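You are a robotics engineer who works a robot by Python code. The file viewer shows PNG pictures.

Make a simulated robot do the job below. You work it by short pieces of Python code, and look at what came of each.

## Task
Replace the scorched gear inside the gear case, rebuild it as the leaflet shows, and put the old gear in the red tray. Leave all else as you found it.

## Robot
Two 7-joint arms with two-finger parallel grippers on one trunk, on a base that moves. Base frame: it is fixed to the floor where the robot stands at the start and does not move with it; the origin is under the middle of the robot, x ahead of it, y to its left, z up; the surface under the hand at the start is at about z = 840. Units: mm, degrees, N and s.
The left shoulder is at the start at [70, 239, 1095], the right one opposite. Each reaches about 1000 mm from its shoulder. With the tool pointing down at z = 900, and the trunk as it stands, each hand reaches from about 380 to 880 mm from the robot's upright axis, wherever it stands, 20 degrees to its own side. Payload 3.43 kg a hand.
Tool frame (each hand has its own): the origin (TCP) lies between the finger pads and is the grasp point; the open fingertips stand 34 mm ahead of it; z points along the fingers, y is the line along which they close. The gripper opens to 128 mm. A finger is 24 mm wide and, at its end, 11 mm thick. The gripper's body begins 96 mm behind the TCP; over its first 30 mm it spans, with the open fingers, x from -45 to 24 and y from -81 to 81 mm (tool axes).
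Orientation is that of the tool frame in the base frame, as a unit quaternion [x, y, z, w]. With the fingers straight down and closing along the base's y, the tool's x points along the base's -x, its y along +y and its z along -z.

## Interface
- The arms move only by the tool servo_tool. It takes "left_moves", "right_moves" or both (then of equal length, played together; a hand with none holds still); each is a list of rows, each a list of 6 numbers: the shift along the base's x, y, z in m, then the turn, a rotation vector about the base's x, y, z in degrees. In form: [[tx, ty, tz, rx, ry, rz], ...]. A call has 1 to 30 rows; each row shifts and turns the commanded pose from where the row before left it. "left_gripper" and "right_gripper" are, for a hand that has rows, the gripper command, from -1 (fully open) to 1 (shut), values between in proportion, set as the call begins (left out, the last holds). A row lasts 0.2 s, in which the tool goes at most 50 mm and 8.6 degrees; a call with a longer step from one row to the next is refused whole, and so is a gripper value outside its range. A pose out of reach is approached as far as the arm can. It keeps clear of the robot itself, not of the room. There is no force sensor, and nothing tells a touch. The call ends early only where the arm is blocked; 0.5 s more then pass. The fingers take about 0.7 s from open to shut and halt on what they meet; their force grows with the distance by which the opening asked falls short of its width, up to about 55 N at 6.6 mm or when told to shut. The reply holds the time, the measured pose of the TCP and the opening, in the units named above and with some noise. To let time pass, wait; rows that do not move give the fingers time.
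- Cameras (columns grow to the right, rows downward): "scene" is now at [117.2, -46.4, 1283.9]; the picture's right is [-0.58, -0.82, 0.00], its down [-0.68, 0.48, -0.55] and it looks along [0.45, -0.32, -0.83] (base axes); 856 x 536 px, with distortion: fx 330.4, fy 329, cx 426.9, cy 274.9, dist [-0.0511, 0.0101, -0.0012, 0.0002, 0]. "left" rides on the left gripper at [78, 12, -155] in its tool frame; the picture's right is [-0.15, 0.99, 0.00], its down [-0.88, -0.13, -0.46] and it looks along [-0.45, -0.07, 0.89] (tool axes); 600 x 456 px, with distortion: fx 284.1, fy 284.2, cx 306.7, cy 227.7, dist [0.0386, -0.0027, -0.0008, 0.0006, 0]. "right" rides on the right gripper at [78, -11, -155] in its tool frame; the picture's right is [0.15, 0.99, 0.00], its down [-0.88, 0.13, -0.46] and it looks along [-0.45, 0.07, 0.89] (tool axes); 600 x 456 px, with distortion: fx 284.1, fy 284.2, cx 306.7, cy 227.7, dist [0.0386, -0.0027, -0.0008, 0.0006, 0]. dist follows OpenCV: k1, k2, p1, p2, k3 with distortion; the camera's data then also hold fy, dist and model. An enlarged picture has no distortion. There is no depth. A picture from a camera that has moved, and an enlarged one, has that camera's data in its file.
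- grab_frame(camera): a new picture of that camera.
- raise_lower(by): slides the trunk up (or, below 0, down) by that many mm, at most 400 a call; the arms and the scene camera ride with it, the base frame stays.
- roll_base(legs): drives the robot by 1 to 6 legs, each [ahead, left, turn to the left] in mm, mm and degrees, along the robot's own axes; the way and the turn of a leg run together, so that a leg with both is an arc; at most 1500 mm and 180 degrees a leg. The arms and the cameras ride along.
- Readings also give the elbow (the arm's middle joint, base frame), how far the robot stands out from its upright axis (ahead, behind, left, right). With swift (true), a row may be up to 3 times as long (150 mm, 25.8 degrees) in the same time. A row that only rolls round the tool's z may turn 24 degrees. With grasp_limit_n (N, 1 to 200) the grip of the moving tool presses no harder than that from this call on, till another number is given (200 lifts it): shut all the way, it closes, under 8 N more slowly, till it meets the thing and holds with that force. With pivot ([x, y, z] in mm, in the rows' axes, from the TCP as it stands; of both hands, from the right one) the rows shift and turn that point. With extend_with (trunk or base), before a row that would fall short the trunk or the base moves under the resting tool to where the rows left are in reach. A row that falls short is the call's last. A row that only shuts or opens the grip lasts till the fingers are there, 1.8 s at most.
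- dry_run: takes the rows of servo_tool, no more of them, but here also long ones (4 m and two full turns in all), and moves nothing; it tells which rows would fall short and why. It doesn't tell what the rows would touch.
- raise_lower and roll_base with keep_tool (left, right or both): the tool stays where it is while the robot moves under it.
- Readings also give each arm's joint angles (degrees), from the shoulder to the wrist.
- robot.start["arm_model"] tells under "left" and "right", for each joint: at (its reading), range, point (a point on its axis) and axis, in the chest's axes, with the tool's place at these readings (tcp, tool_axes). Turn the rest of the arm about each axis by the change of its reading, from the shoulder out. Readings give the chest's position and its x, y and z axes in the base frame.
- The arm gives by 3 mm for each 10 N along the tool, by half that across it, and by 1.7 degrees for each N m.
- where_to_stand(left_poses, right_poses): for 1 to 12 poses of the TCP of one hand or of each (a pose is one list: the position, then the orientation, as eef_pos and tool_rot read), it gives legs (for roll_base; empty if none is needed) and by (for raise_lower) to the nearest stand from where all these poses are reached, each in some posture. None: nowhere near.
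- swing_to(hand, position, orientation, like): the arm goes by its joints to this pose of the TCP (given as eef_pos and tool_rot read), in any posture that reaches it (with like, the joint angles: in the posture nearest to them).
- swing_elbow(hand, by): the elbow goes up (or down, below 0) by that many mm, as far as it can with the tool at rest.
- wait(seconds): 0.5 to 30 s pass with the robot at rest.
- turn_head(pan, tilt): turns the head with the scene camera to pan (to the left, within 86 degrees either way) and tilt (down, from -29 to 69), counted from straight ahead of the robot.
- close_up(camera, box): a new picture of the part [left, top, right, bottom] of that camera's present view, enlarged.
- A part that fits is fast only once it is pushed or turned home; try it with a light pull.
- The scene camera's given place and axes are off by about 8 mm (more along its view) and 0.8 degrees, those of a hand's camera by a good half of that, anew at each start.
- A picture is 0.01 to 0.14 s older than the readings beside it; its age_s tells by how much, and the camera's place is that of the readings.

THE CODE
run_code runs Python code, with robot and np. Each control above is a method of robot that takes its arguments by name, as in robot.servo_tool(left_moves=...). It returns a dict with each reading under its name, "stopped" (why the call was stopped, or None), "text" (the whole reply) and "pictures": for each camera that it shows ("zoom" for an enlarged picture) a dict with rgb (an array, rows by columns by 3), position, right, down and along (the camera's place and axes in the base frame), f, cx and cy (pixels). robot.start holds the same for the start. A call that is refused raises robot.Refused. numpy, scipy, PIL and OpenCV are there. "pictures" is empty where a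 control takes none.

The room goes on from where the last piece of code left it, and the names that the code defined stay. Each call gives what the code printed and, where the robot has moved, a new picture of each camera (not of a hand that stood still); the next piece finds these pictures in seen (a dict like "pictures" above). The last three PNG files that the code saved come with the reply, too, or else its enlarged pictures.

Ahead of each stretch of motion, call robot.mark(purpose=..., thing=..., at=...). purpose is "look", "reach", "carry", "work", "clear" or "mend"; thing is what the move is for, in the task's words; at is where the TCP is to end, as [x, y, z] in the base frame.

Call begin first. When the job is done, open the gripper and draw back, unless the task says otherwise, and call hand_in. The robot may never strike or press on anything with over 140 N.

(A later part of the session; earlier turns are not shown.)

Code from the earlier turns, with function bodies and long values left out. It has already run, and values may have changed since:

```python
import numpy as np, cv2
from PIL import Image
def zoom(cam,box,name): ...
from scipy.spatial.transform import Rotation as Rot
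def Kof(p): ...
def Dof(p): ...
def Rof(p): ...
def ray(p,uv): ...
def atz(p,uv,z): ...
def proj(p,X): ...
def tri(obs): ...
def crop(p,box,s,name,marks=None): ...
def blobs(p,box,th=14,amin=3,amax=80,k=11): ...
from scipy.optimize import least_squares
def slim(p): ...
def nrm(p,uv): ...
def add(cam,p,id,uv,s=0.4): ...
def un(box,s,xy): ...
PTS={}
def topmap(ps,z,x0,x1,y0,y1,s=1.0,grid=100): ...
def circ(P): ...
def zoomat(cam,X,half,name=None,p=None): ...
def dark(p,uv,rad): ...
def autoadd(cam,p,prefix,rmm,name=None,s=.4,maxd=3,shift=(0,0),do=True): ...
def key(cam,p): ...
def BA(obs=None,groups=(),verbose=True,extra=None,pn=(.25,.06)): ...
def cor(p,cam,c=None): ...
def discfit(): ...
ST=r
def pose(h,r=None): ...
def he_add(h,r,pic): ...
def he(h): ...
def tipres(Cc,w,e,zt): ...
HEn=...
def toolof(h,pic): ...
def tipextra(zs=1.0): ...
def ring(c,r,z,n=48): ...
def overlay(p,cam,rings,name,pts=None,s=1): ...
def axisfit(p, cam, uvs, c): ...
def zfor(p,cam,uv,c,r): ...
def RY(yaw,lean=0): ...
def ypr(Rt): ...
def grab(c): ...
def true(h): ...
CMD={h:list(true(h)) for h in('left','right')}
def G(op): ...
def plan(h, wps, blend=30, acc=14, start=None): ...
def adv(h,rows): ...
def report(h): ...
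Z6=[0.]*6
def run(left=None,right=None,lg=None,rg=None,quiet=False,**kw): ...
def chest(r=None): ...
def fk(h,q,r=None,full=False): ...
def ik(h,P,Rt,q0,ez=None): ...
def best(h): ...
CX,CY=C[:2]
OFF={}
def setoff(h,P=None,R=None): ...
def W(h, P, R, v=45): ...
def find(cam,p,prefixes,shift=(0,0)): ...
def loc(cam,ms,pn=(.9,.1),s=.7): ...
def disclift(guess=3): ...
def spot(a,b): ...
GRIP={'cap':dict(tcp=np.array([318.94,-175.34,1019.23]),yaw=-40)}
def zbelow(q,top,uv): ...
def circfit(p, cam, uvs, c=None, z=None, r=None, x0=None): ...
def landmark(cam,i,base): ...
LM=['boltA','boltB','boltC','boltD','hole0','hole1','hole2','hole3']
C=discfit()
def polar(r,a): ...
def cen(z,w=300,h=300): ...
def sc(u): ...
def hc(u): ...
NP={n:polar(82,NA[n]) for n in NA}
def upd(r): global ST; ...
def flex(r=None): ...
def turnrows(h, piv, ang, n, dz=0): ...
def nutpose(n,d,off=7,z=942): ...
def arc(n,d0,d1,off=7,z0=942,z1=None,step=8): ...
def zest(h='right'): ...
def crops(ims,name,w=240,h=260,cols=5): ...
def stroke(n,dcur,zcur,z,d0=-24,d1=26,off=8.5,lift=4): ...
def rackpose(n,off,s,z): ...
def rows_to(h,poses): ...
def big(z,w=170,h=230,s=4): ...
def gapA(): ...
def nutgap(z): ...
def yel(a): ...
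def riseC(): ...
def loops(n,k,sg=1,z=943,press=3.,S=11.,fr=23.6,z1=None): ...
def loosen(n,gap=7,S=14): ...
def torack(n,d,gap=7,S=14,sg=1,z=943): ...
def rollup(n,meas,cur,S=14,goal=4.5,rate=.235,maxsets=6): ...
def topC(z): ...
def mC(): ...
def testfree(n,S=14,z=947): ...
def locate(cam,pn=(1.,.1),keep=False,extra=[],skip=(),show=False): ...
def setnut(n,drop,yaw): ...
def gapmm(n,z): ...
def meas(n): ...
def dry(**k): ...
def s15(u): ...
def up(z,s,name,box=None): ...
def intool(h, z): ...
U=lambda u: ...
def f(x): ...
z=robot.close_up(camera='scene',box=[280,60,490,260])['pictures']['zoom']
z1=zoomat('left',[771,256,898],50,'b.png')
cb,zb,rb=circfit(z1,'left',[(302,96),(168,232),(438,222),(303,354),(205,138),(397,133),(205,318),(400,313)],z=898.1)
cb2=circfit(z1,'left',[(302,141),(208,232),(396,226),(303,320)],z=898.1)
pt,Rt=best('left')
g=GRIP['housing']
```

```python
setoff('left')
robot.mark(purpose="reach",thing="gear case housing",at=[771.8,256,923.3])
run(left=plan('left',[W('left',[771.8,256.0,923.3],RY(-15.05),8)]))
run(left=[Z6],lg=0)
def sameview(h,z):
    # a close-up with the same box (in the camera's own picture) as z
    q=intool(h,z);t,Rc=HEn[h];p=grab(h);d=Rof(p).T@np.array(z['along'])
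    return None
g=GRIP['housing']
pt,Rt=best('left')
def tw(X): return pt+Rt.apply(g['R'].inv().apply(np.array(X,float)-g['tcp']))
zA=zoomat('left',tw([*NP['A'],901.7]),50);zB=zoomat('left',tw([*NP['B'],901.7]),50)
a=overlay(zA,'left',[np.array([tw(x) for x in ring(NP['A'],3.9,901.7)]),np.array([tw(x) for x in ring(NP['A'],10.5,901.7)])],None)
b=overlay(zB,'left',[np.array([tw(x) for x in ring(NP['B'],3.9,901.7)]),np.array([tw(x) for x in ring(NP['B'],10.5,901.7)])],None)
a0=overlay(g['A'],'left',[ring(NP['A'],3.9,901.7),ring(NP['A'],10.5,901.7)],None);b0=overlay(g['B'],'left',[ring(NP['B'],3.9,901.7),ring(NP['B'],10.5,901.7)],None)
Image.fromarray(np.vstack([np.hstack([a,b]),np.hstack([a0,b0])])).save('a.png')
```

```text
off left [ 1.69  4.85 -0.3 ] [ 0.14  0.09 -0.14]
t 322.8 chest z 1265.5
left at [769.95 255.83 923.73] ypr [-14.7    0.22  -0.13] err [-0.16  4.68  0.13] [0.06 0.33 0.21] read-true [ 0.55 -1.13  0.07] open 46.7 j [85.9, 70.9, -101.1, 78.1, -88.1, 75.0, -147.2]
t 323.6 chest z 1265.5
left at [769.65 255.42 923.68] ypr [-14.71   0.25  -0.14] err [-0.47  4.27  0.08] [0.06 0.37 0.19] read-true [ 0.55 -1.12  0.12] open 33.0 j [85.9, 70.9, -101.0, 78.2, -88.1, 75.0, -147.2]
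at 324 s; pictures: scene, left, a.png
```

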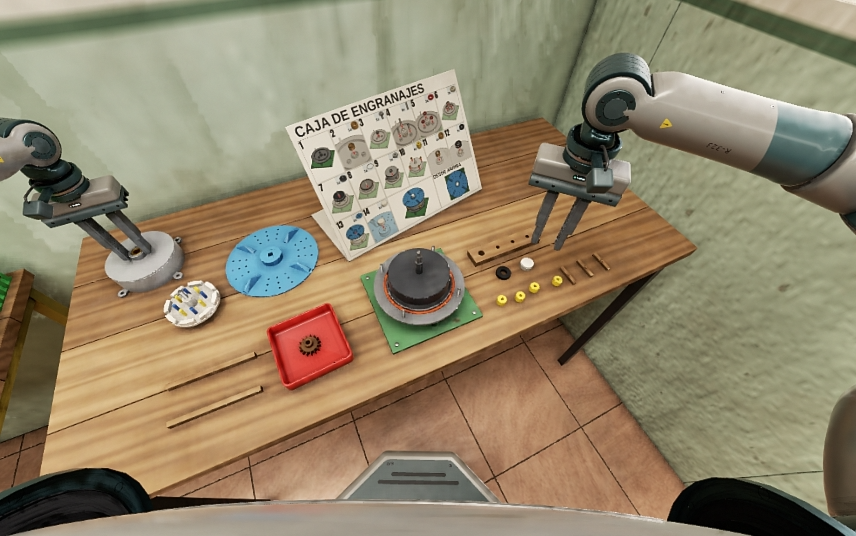

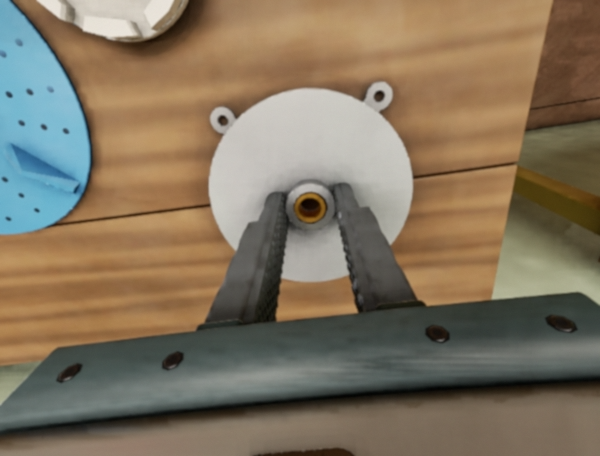

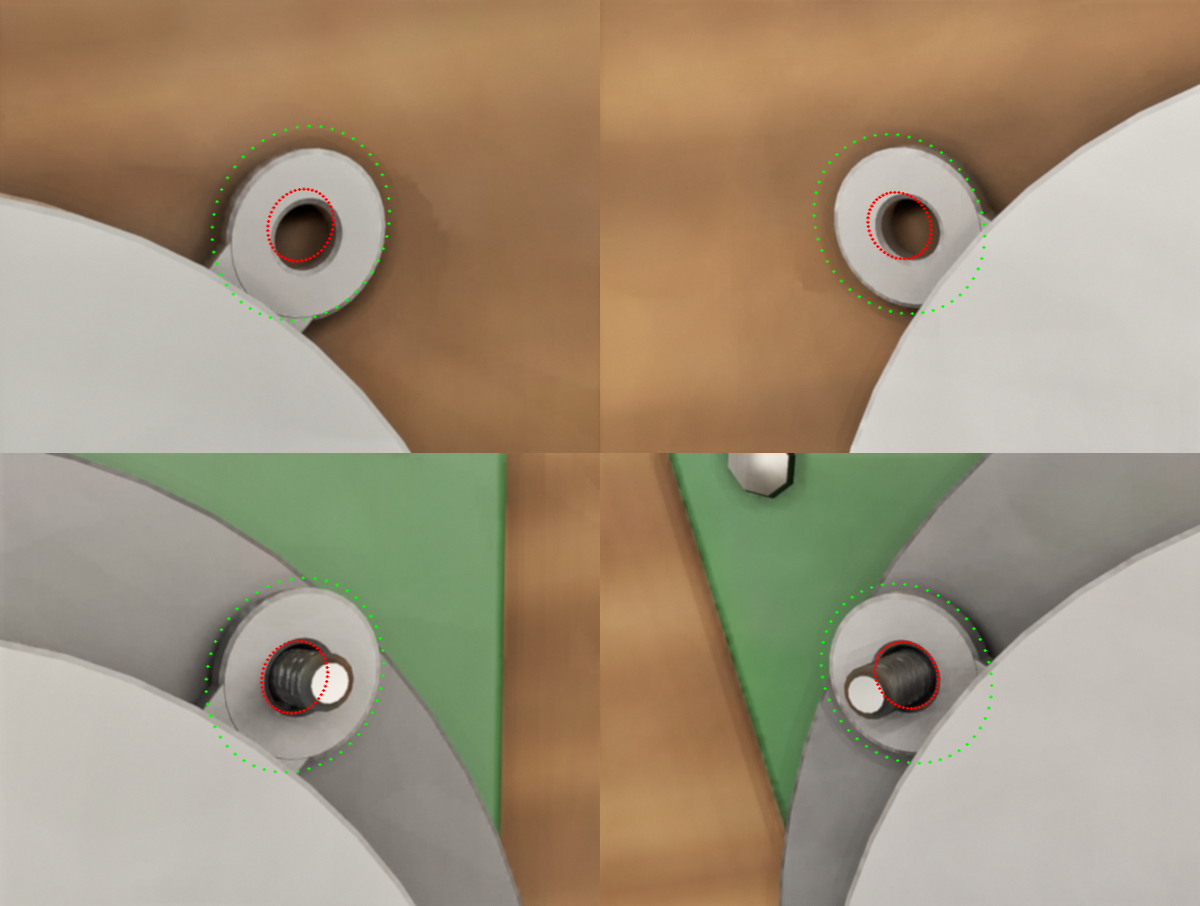

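```python
p0=CMD['left'][0].copy()
OFF['left']=(np.array([-.3,3.2,.2]),Rot.from_rotvec([.12,.1,.1],degrees=True));R=RY(-15.05)
rr=plan('left',[(p0+[0,0,8],None,8),(p0+[-10,-5,112],None,35),W('left',[450,20,1100],R,42),W('left',[320,-175.7,1100],R,35),W('left',[320,-175.7,1060],R,16)],blend=[2,45,70,14])
if dry(left=rr):
    robot.mark(purpose="carry",thing="gear case housing",at=[319.5,-175.7,978.2]);run(left=rr)
    locate('left',show=True);zoomat('scene',[CX,CY,960],90,'a.png');zoomat('left',true('left')[0]+[0,0,-25],50,'b.png')
```

```text
every row is in reach
t 329.6 chest z 1263.1
left at [ 321.42 -176.72 1060.64] ypr [-15.23   0.14  -0.19] err [1.12 2.18 0.84] [-0.02  0.29 -0.08] read-true [-1.72  0.82 -0.64] open 32.9 j [98.8, 18.6, -95.2, 111.5, -83.3, 84.4, -62.6]
[('boltA', [-0.2, 1.4]), ('boltB', [-0.1, 0.7]), ('hole0', [-0.1, 0.5]), ('hole1', [-0.0, 0.2]), ('hole2', [-0.0, 0.0]), ('hole3', [0.1, -0.2])]
loc left 6 [ 0.27 -0.42 -0.67  0.02  0.03 -0.11] med res 0.2
  tool [ 320.88 -176.1  1061.02] [-15.12   0.17  -0.21] off [0.58 2.8  1.22] [-0.04  0.32  0.03] ['boltA', 'boltB', 'hole0', 'hole1', 'hole2', 'hole3']
at 330 s; pictures: scene, left, a.png, b.png
```

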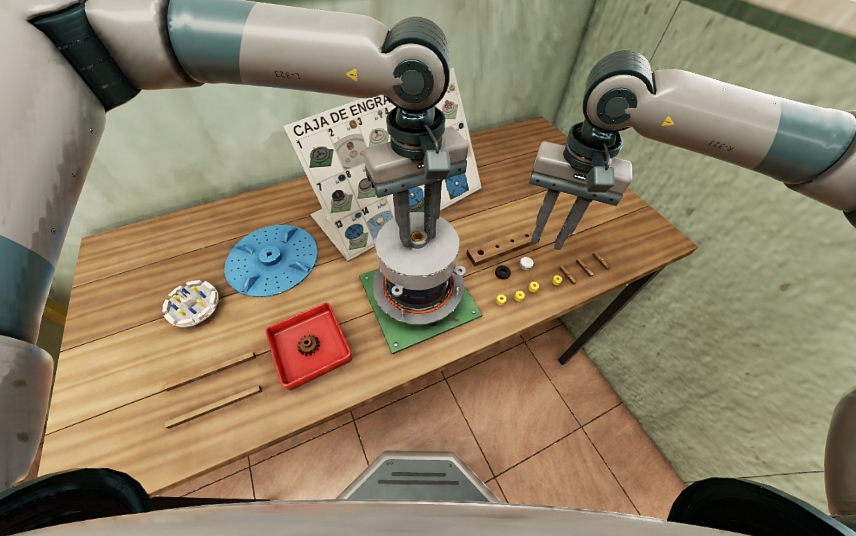

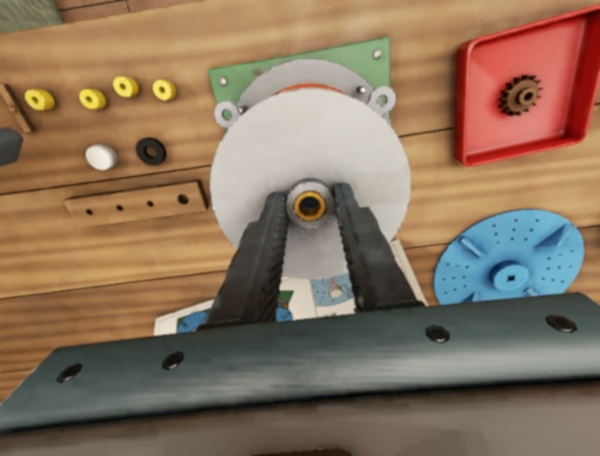

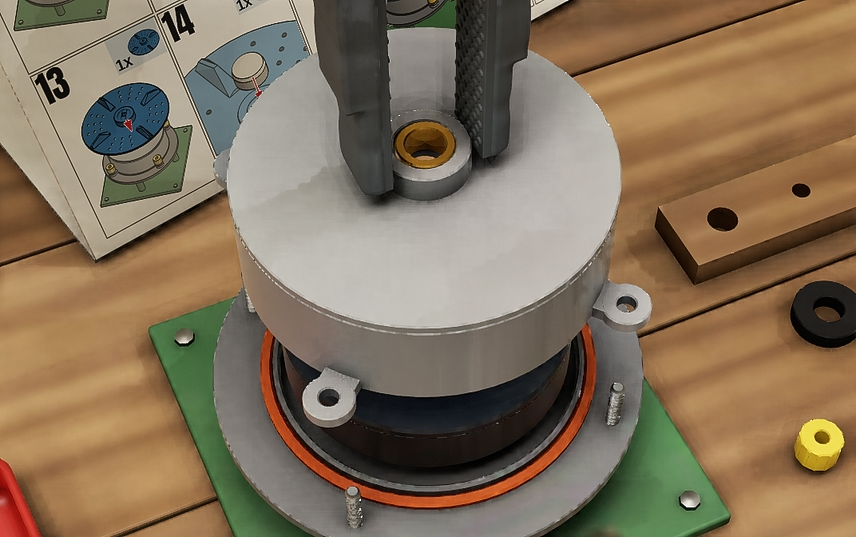

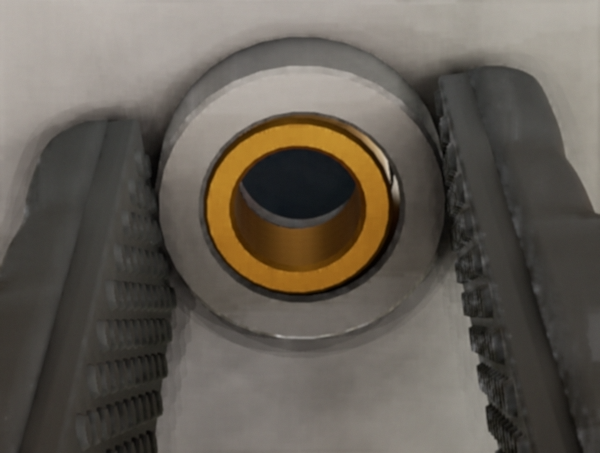

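```python
pt,Rt=best('left');dz=pt[2]-g['tcp'][2]
zb_=zoomat('left',pt+[0,0,-25],50)
cb=circfit(zb_,'left',[(302,67),(160,203),(444,196),(303,338),(200,109),(400,104),(200,297),(405,291)],z=953+dz)
cb2=circfit(zb_,'left',[(302,112),(201,203),(404,198),(303,301)],z=953+dz)
cb3=circfit(zb_,'left',[(299,146),(229,208),(366,206),(298,271)],z=953+dz)
zA=zoomat('left',tw([*NP['A'],901.7]),50);zB=zoomat('left',tw([*NP['B'],901.7]),50)
Image.fromarray(np.hstack([big(zA,200,200,4),big(zB,200,200,4)])).save('a.png')
Image.fromarray(np.hstack([big(g['A'],200,200,4),big(g['B'],200,200,4)])).save('b.png')
```

```text
c [ 318.91 -175.1 ] z 1035.82 r 15.96 res 0.36
c [ 319.17 -175.07] z 1035.82 r 11.33 res 0.02
c [ 319.   -175.61] z 1035.82 r 7.57 res 0.06
at 330 s; pictures: a.png, b.png
```

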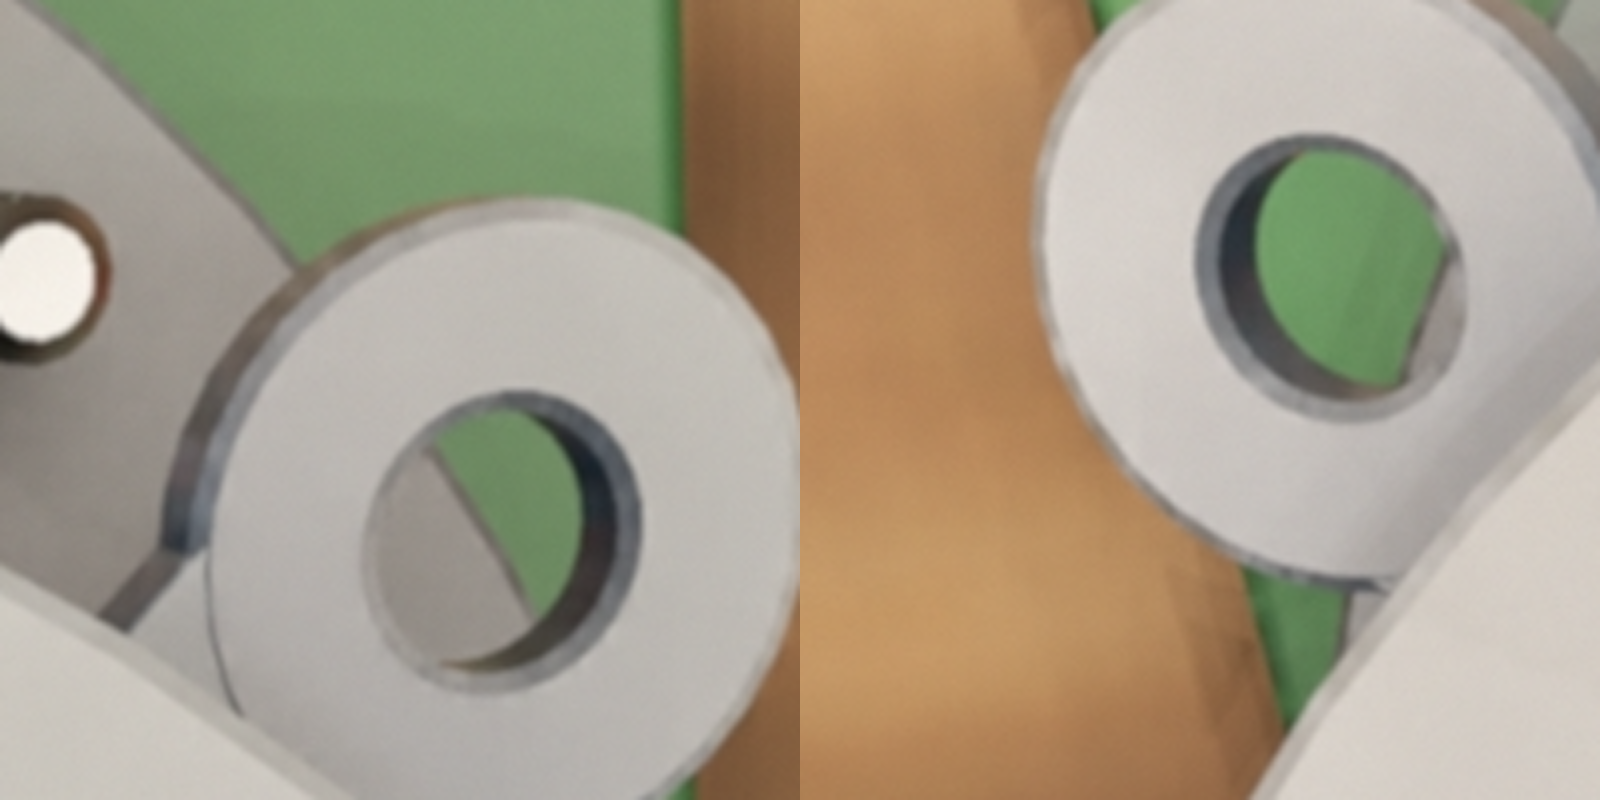

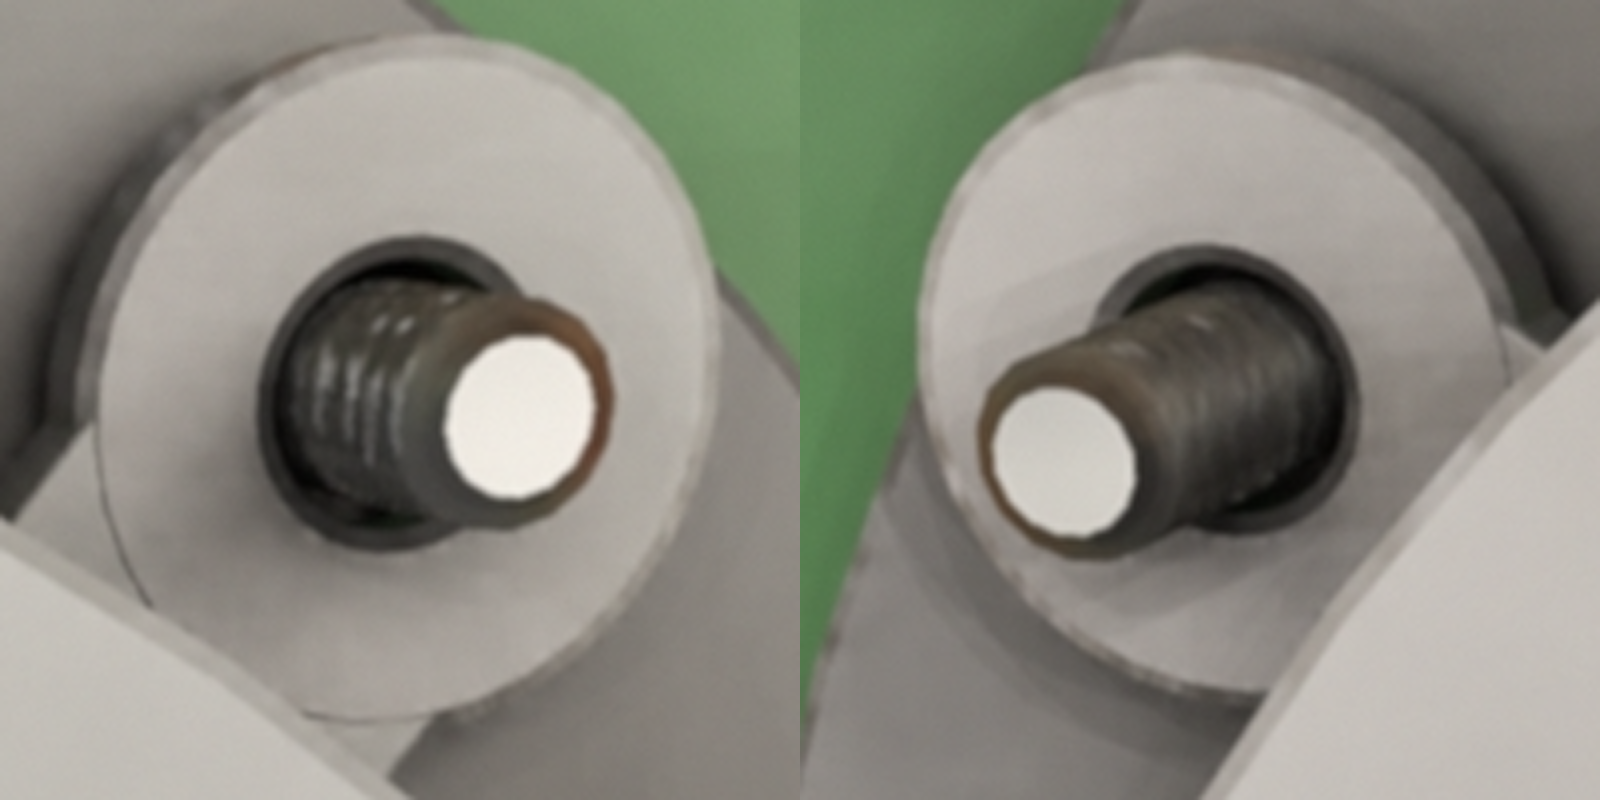

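```python
def bp(z,uv,w=200,h=200,s=4):
    H,W_=z['rgb'].shape[:2];return np.array([W_//2-w//2+(uv[0]+.5)/s-.5,H//2-h//2+(uv[1]+.5)/s-.5])
hA=atz(cor(zA,'left'),bp(zA,(502,541)),901.7+dz);hB=atz(cor(zB,'left'),bp(zB,(531,278)),901.7+dz)
oA=atz(cor(g['A'],'left'),bp(zA,(400,393)),901.7);oB=atz(cor(g['B'],'left'),bp(zB,(426,388)),901.7)
sA=atz(cor(g['A'],'left'),bp(zA,(519,417)),918.4);sB=atz(cor(g['B'],'left'),bp(zB,(264,462)),918.4)
print(hA,hB,oA,oB,sA,sB,NP['A'],NP['B'],sep='\n')
def fit2(P,Q):
    P=np.array(P)[:,:2];Q=np.array(Q)[:,:2];mp,mq=P.mean(0),Q.mean(0);a=P-mp;b=Q-mq
    th=np.arctan2((a[:,0]*b[:,1]-a[:,1]*b[:,0]).sum(),(a*b).sum());M=np.array([[np.cos(th),-np.sin(th)],[np.sin(th),np.cos(th)]])
    print('turn',np.degrees(th),'res',(a@M.T-b).round(2).tolist());return np.degrees(th),lambda X:(np.array(X)[:2]-mp)@M.T+mq
th,Tf=fit2([hA,hB,[319.1,-175.1,0]],[[*NP['A'],0],[*NP['B'],0],[CX,CY,0]])
print(Tf(pt),ypr(Rt))
z3=zoomat('scene',[CX,CY,1000],71)
overlay(z3,'scene',[ring([319.1,-175.1],71.5,940.5+dz),ring([319.1,-175.1],16.5,953+dz),ring(hA,3.9,901.7+dz),ring(hB,3.9,901.7+dz)],'a.png',s=2)
```

```text
[ 284.61 -103.95  984.52]
[ 247.98 -211.89  984.52]
[ 278.55 -104.14  901.7 ]
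[ 248.24 -216.78  901.7 ]
[ 278.33 -104.55  918.4 ]
[ 248.24 -217.07  918.4 ]
[ 278.29 -104.74]
[ 248.18 -216.73]
turn 3.5563217506059064 res [[0.65, -1.34], [0.89, 0.64], [-1.53, 0.7]]
[ 319.61 -175.84] [-15.12   0.17  -0.21]
at 330 s; pictures: a.png
```

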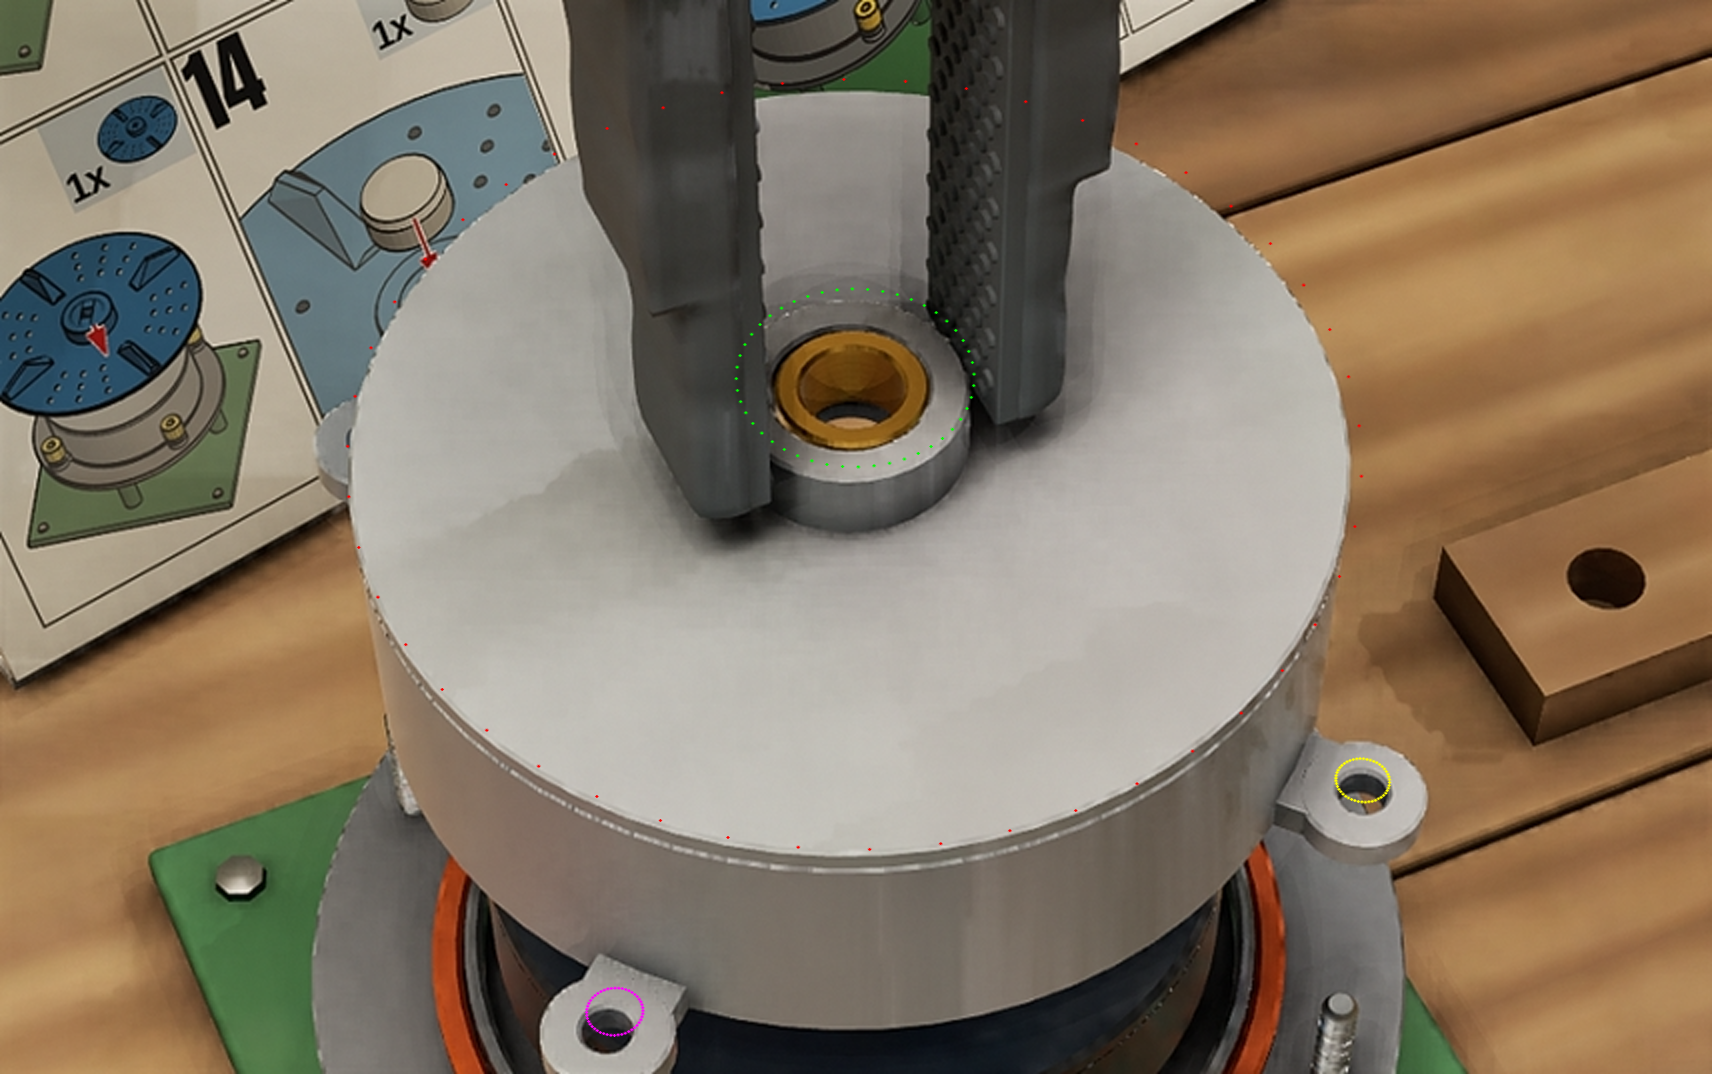

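```python
locate('scene',show=True)
z3=zoomat('scene',[CX,CY,990],71)
Image.fromarray(cv2.resize(z3['rgb'],None,fx=2,fy=2,interpolation=cv2.INTER_CUBIC)).save('a.png')
z4=zoomat('left',[319,-175,1023],120);up(z4,2,'b.png')
z5=zoomat('scene',[319,-175,1035],71);up(z5,6,'c.png',[340,180,520,340])
```

```text
[('boltA', [-0.2, -0.8]), ('boltB', [-0.2, -0.7]), ('boltD', [-0.1, -0.9]), ('hole0', [-0.5, -0.6]), ('hole1', [-0.6, -0.6]), ('hole2', [-0.6, -0.4]), ('hole3', [-0.5, -0.5])]
loc scene 7 [ 0.07  0.17 -0.08 -0.03  0.02 -0.  ] med res 0.21
at 330 s; pictures: a.png, b.png, c.png
```

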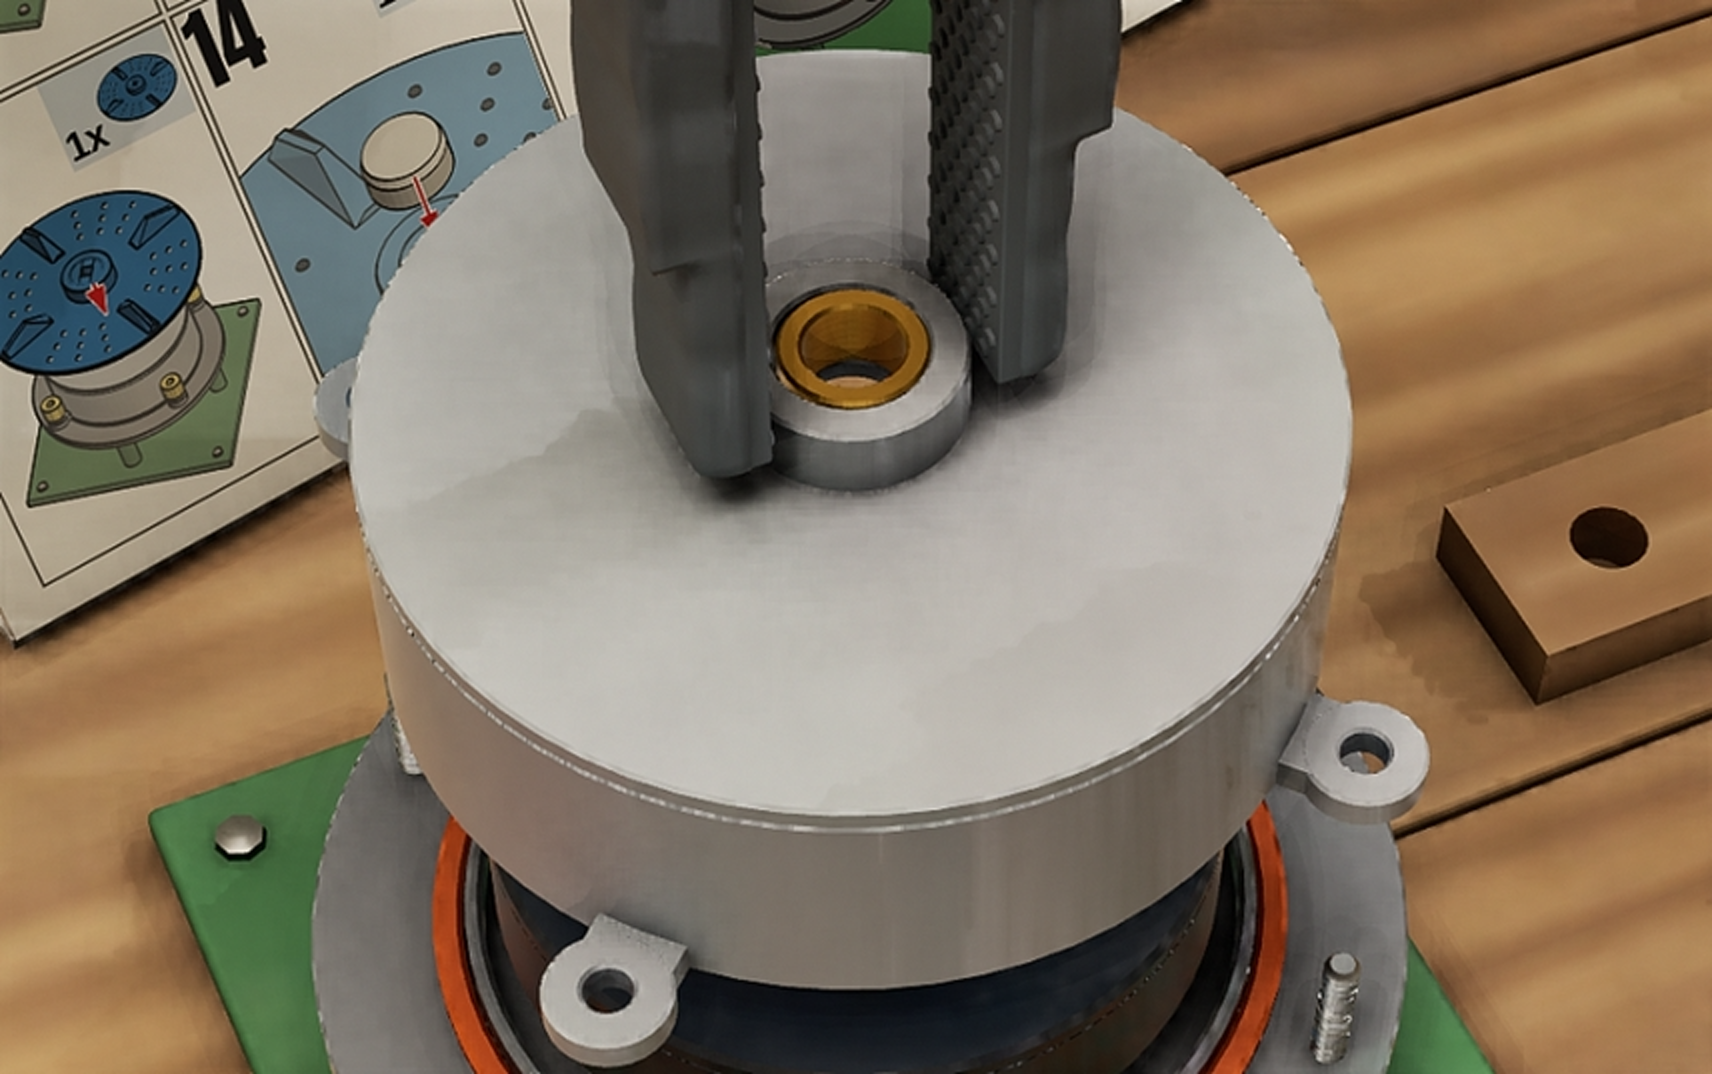

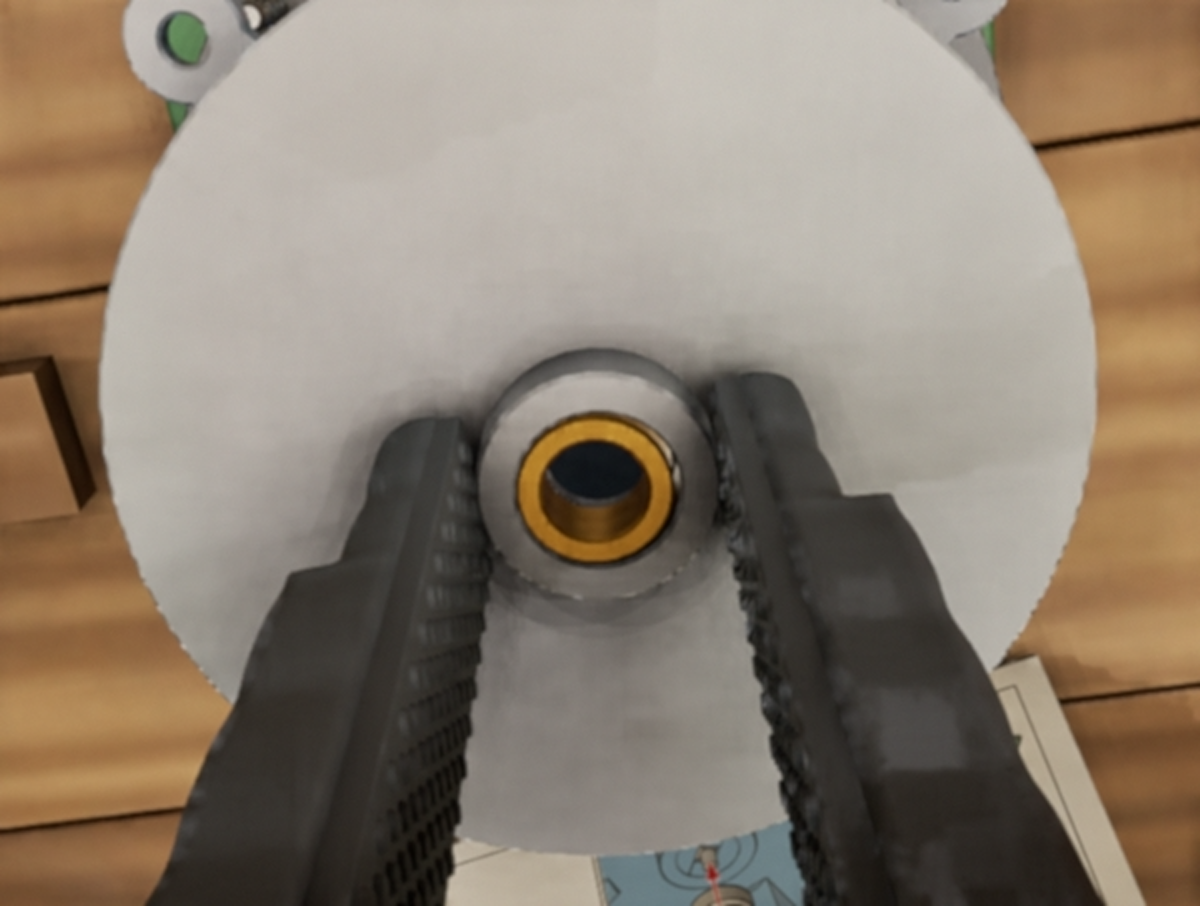

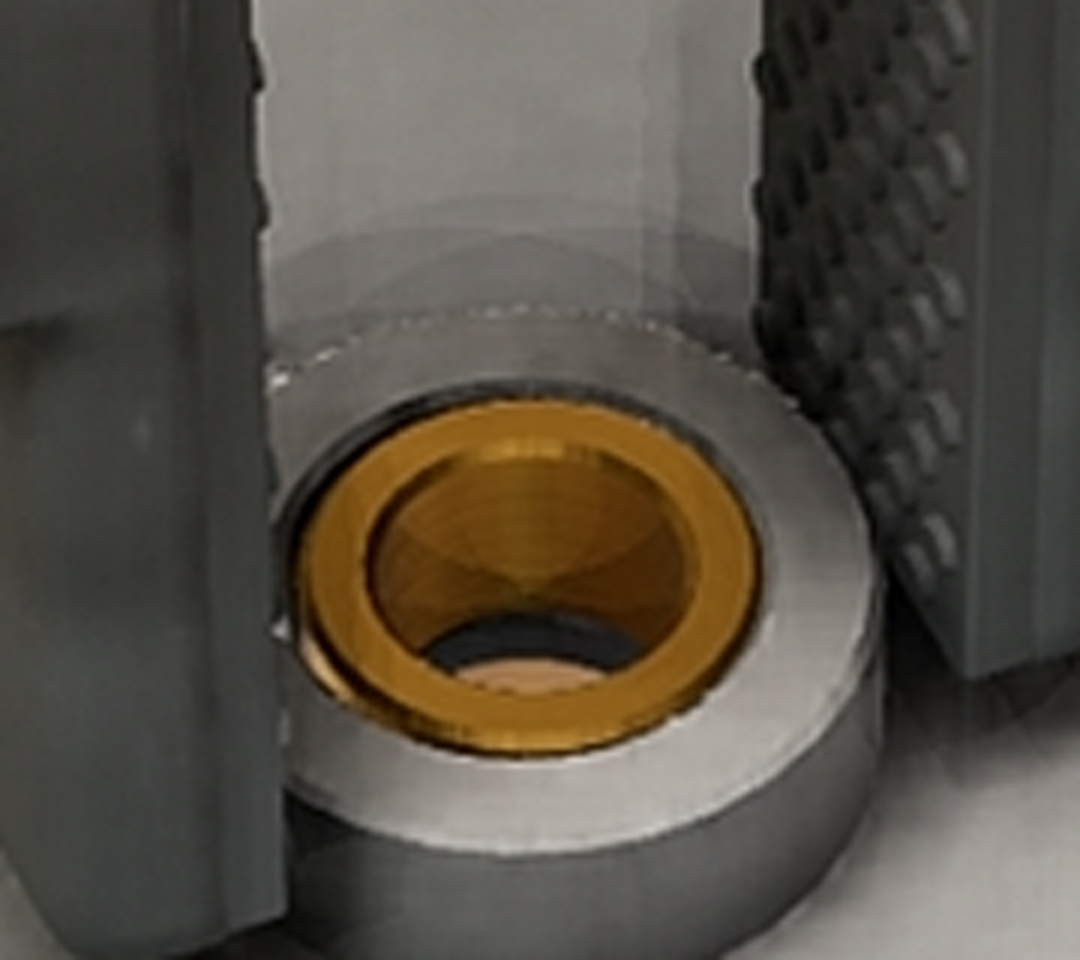

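```python
u2=lambda uv,s=2,o=(0,0):(np.array(uv,float)+.5)/s-.5+o
XA,eA=tri([(cor(zA,'left'),bp(zA,(502,541))),(cor(z3,'scene'),u2((607,990)))])
XB,eB=tri([(cor(zB,'left'),bp(zB,(531,278))),(cor(z3,'scene'),u2((1365,750)))])
XC,eC=tri([(cor(zb_,'left'),(302.5,204)),(cor(z5,'scene'),u2((525,572),6,(340,180)))])
print(XA,eA,XB,eB,XC,eC,dz,901.7+dz,953+dz,np.linalg.norm(XA-XB),np.linalg.norm(XA-XC),np.linalg.norm(XB-XC),np.hypot(82,51.3))
# pose fit: points + rim circle
rimL=[(102,380),(155,180),(250,50),(1096,380),(1040,170),(940,45),(600,855),(190,650),(1040,610),(470,838),(770,833)]
rimS=[(848,52),(1352,420),(1260,205),(440,218),(352,450)]
def fitpose():
    qa,qb,q3,q4,q5,qb_=cor(zA,'left'),cor(zB,'left'),cor(z3,'scene'),cor(z4,'left'),cor(z5,'scene'),cor(zb_,'left')
    def f(x):
        Rr=Rot.from_rotvec(x[3:6],degrees=True);c=np.array([CX,CY,953.]);T=lambda X:Rr.apply(np.array(X)-c)+x[:3]
        r=[]
        for q,X,uv in [(qa,[*NP['A'],901.7],bp(zA,(502,541))),(qb,[*NP['B'],901.7],bp(zB,(531,278))),(q3,[*NP['A'],901.7],u2((607,990))),(q3,[*NP['B'],901.7],u2((1365,750))),(qb_,c,(302.5,204)),(q5,c,u2((525,572),6,(340,180)))]:
            Xw=T(X);r+=list((proj(q,Xw)[0]-uv)*((Xw-q['position'])@q['along'])/q['f'])
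        n=Rr.apply([0,0,1]);c2=T([CX,CY,940.])
        for q,L in[(q4,rimL),(q3,rimS)]:
            for uv in L:
                o,d=ray(q,u2(uv));P=o+d*((c2-o)@n)/(d@n);r.append((np.linalg.norm(P-c2)-x[6])*.7)
        return r
    s=least_squares(f,[319,-175,1035,0,0,0,71]);print(s.x,s.fun.round(2));return s.x
hx=fitpose()
```

```text
[ 285.34 -102.93  978.93] [np.float64(0.10304083803578869), np.float64(0.10304083803588174)] [ 247.94 -213.08  980.11] [np.float64(0.07329031565538674), np.float64(0.07329031565527519)] [ 320.38 -175.55 1031.2 ] [np.float64(0.008446914081486746), np.float64(0.00844691408156475)] 82.82435009125493 984.524350091255 1035.824350091255 116.33256076812486 96.09159481909207 96.26103369604171 96.724815843712
[ 321.06 -176.02 1031.04   -0.52   -0.58   -3.64   70.99] [-0.4  -0.19  0.37 -0.08  0.2   0.12 -0.1   0.45 -0.16  0.69 -0.05 -0.51  0.18 -0.16 -0.02  0.01 -0.31 -0.49  0.02 -0.06  0.68 -0.15  1.02 -0.84  0.27  0.44
 -0.48 -0.11]
at 330 s; pictures: none, as the robot has not moved
```

```python
def edgefit(z,cam,c,r,zz,angs,w=2.5):
    # strongest radial edge near a level circle
    q=cor(z,cam);a=cv2.GaussianBlur(z['rgb'].astype(np.float32),(0,0),.8);out=[]
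    for an in np.radians(angs):
        rs=np.arange(r-w,r+w,.05);P=np.c_[c[0]+rs*np.cos(an),c[1]+rs*np.sin(an),np.full(len(rs),zz)];uv=proj(q,P).astype(np.float32)
        if uv.min()<2 or uv[:,0].max()>a.shape[1]-3 or uv[:,1].max()>a.shape[0]-3: continue
        v=cv2.remap(a,uv[None,:,0],uv[None,:,1],cv2.INTER_LINEAR)[0];gr=np.linalg.norm(np.gradient(v,axis=0),axis=1);gr=np.convolve(gr,np.ones(5),'same');out.append(uv[gr.argmax()])
    return out
z6=zoomat('left',[319,-175,1005],150)
angs=list(range(35,105,6))+list(range(140,195,6))+list(range(225,296,6))+[-20,-15,-10]
e0=edgefit(g['img'],'left',C,71.3,940,angs,2.5);e1=edgefit(z6,'left',[320.6,-175.8],71.3,1019.5,angs,3.5)
a=g['img']['rgb'].copy();b=z6['rgb'].copy()
for im,e in[(a,e0),(b,e1)]:
    for u,v in e: cv2.circle(im,(int(u*16),int(v*16)),20,(255,0,0),-1,cv2.LINE_AA,4)
Image.fromarray(np.hstack([a,b])).resize((1800,680)).save('a.png')
c0=circfit(g['img'],'left',e0,z=940);c1=circfit(z6,'left',e1,r=c0[2],x0=1020)
print('drop',940+dz-c1[1], g['img']['f'],z6['f'],robot.grab_frame(camera='left')['left_opening'] if 'left_opening' in robot.grab_frame(camera='left') else ST['left_opening'])
```

```text
c [ 319.73 -175.74] z 940.00 r 71.80 res 1.16
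c [ 321.09 -176.53] z 1017.27 r 71.80 res 2.87
drop 5.551161753485189 571.3 569.8 32.9
at 330 s; pictures: a.png
```

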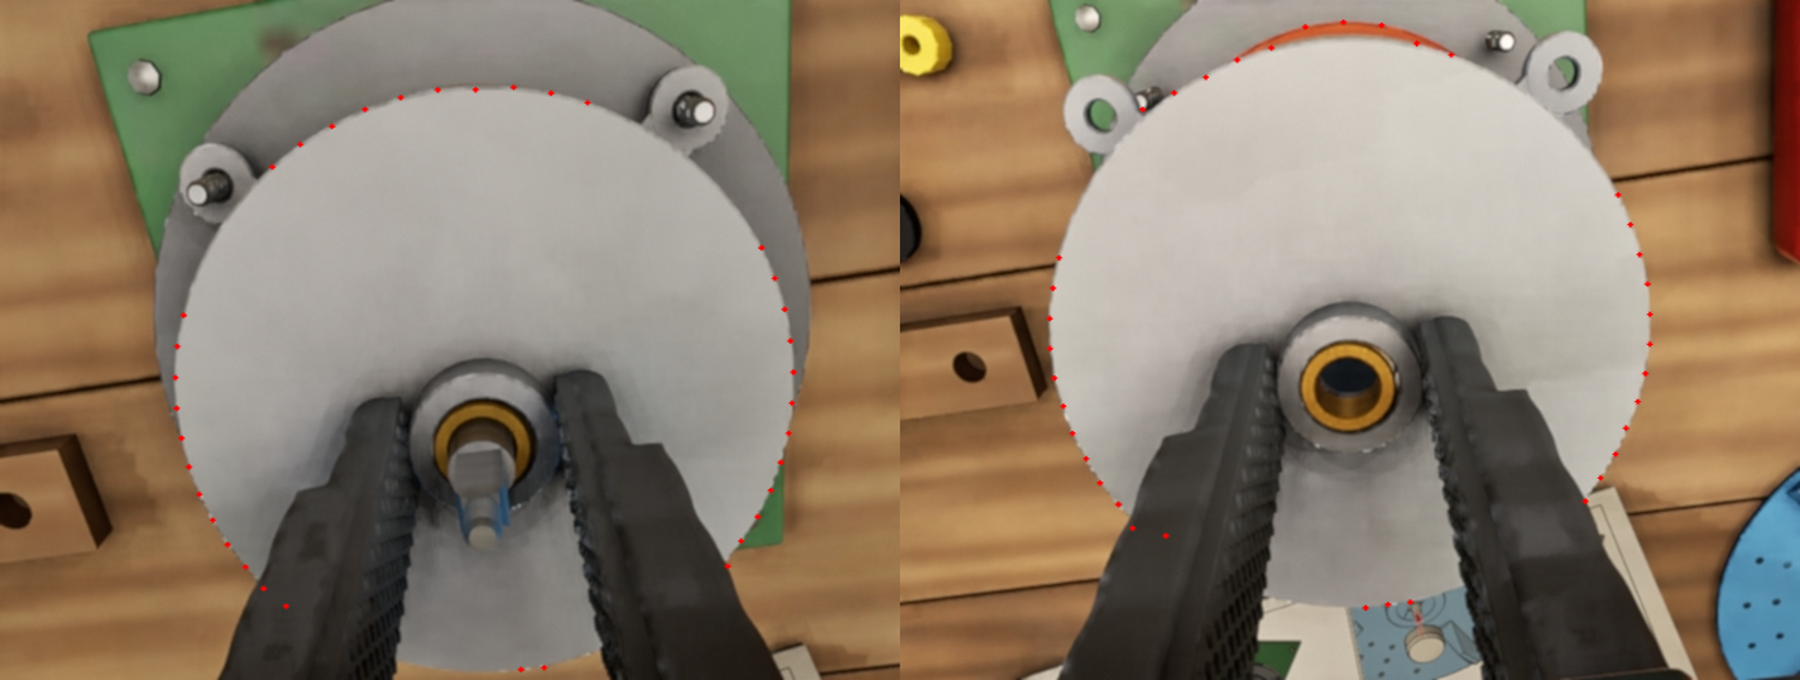

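```python
locate('left');setoff('left');pt,Rt=best('left')
Rh=Rot.from_rotvec(hx[3:6],degrees=True);c_=np.array([CX,CY,953.])
Pg=Rh.inv().apply(pt-(hx[:3]+[-.2,.1,0]))+c_;Rg=Rh.inv()*Rt;print(Pg,ypr(Rg))
robot.mark(purpose="carry",thing="gear case housing",at=Pg)
run(left=plan('left',[W('left',Pg+[0,0,62],Rg,9),W('left',Pg+[0,0,44],Rg,8),W('left',Pg+[0,0,24],Rg,5)],blend=4,acc=6))
pt,Rt=locate('left')
zA=zoomat('left',[*NP['A'],922],50);zB=zoomat('left',[*NP['B'],922],50);zb_=zoomat('left',[CX,CY,977],50)
Image.fromarray(np.hstack([big(zA,200,200,3),big(zB,200,200,3),big(zb_,300,300,2)])).save('a.png')
z3=zoomat('scene',[CX,CY,940],71);up(z3,2,'b.png')
```

```text
loc left 6 [ 0.28 -0.42 -0.68  0.02  0.03 -0.11] med res 0.19
  tool [ 320.88 -176.1  1061.03] [-15.12   0.17  -0.21] off [0.58 2.8  1.23] [-0.04  0.32  0.03] ['boltA', 'boltB', 'hole0', 'hole1', 'hole2', 'hole3']
off left [0.58 2.8  1.23] [-0.04  0.32  0.03]
[ 319.65 -176.08  982.99] [-11.48   0.85   0.16]
t 332.0 chest z 1267.5
left at [ 319.45 -174.23 1011.24] ypr [-11.51   0.34   0.03] err [0.38 4.66 5.48] [-0.27 -0.16 -0.  ] read-true [ 0.35 -1.27 -1.64] open 32.9 j [94.8, 18.2, -98.7, 111.3, -88.3, 81.4, -58.5]
loc left 6 [-0.25 -0.05 -0.13 -0.01 -0.06  0.03] med res 0.13
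  tool [ 319.24 -174.61 1011.35] [-11.57   0.33  -0.01] off [0.17 4.28 5.59] [-0.31 -0.16 -0.05] ['boltA', 'boltB', 'hole0', 'hole1', 'hole2', 'hole3']
at 332 s; pictures: scene, left, a.png, b.png
```

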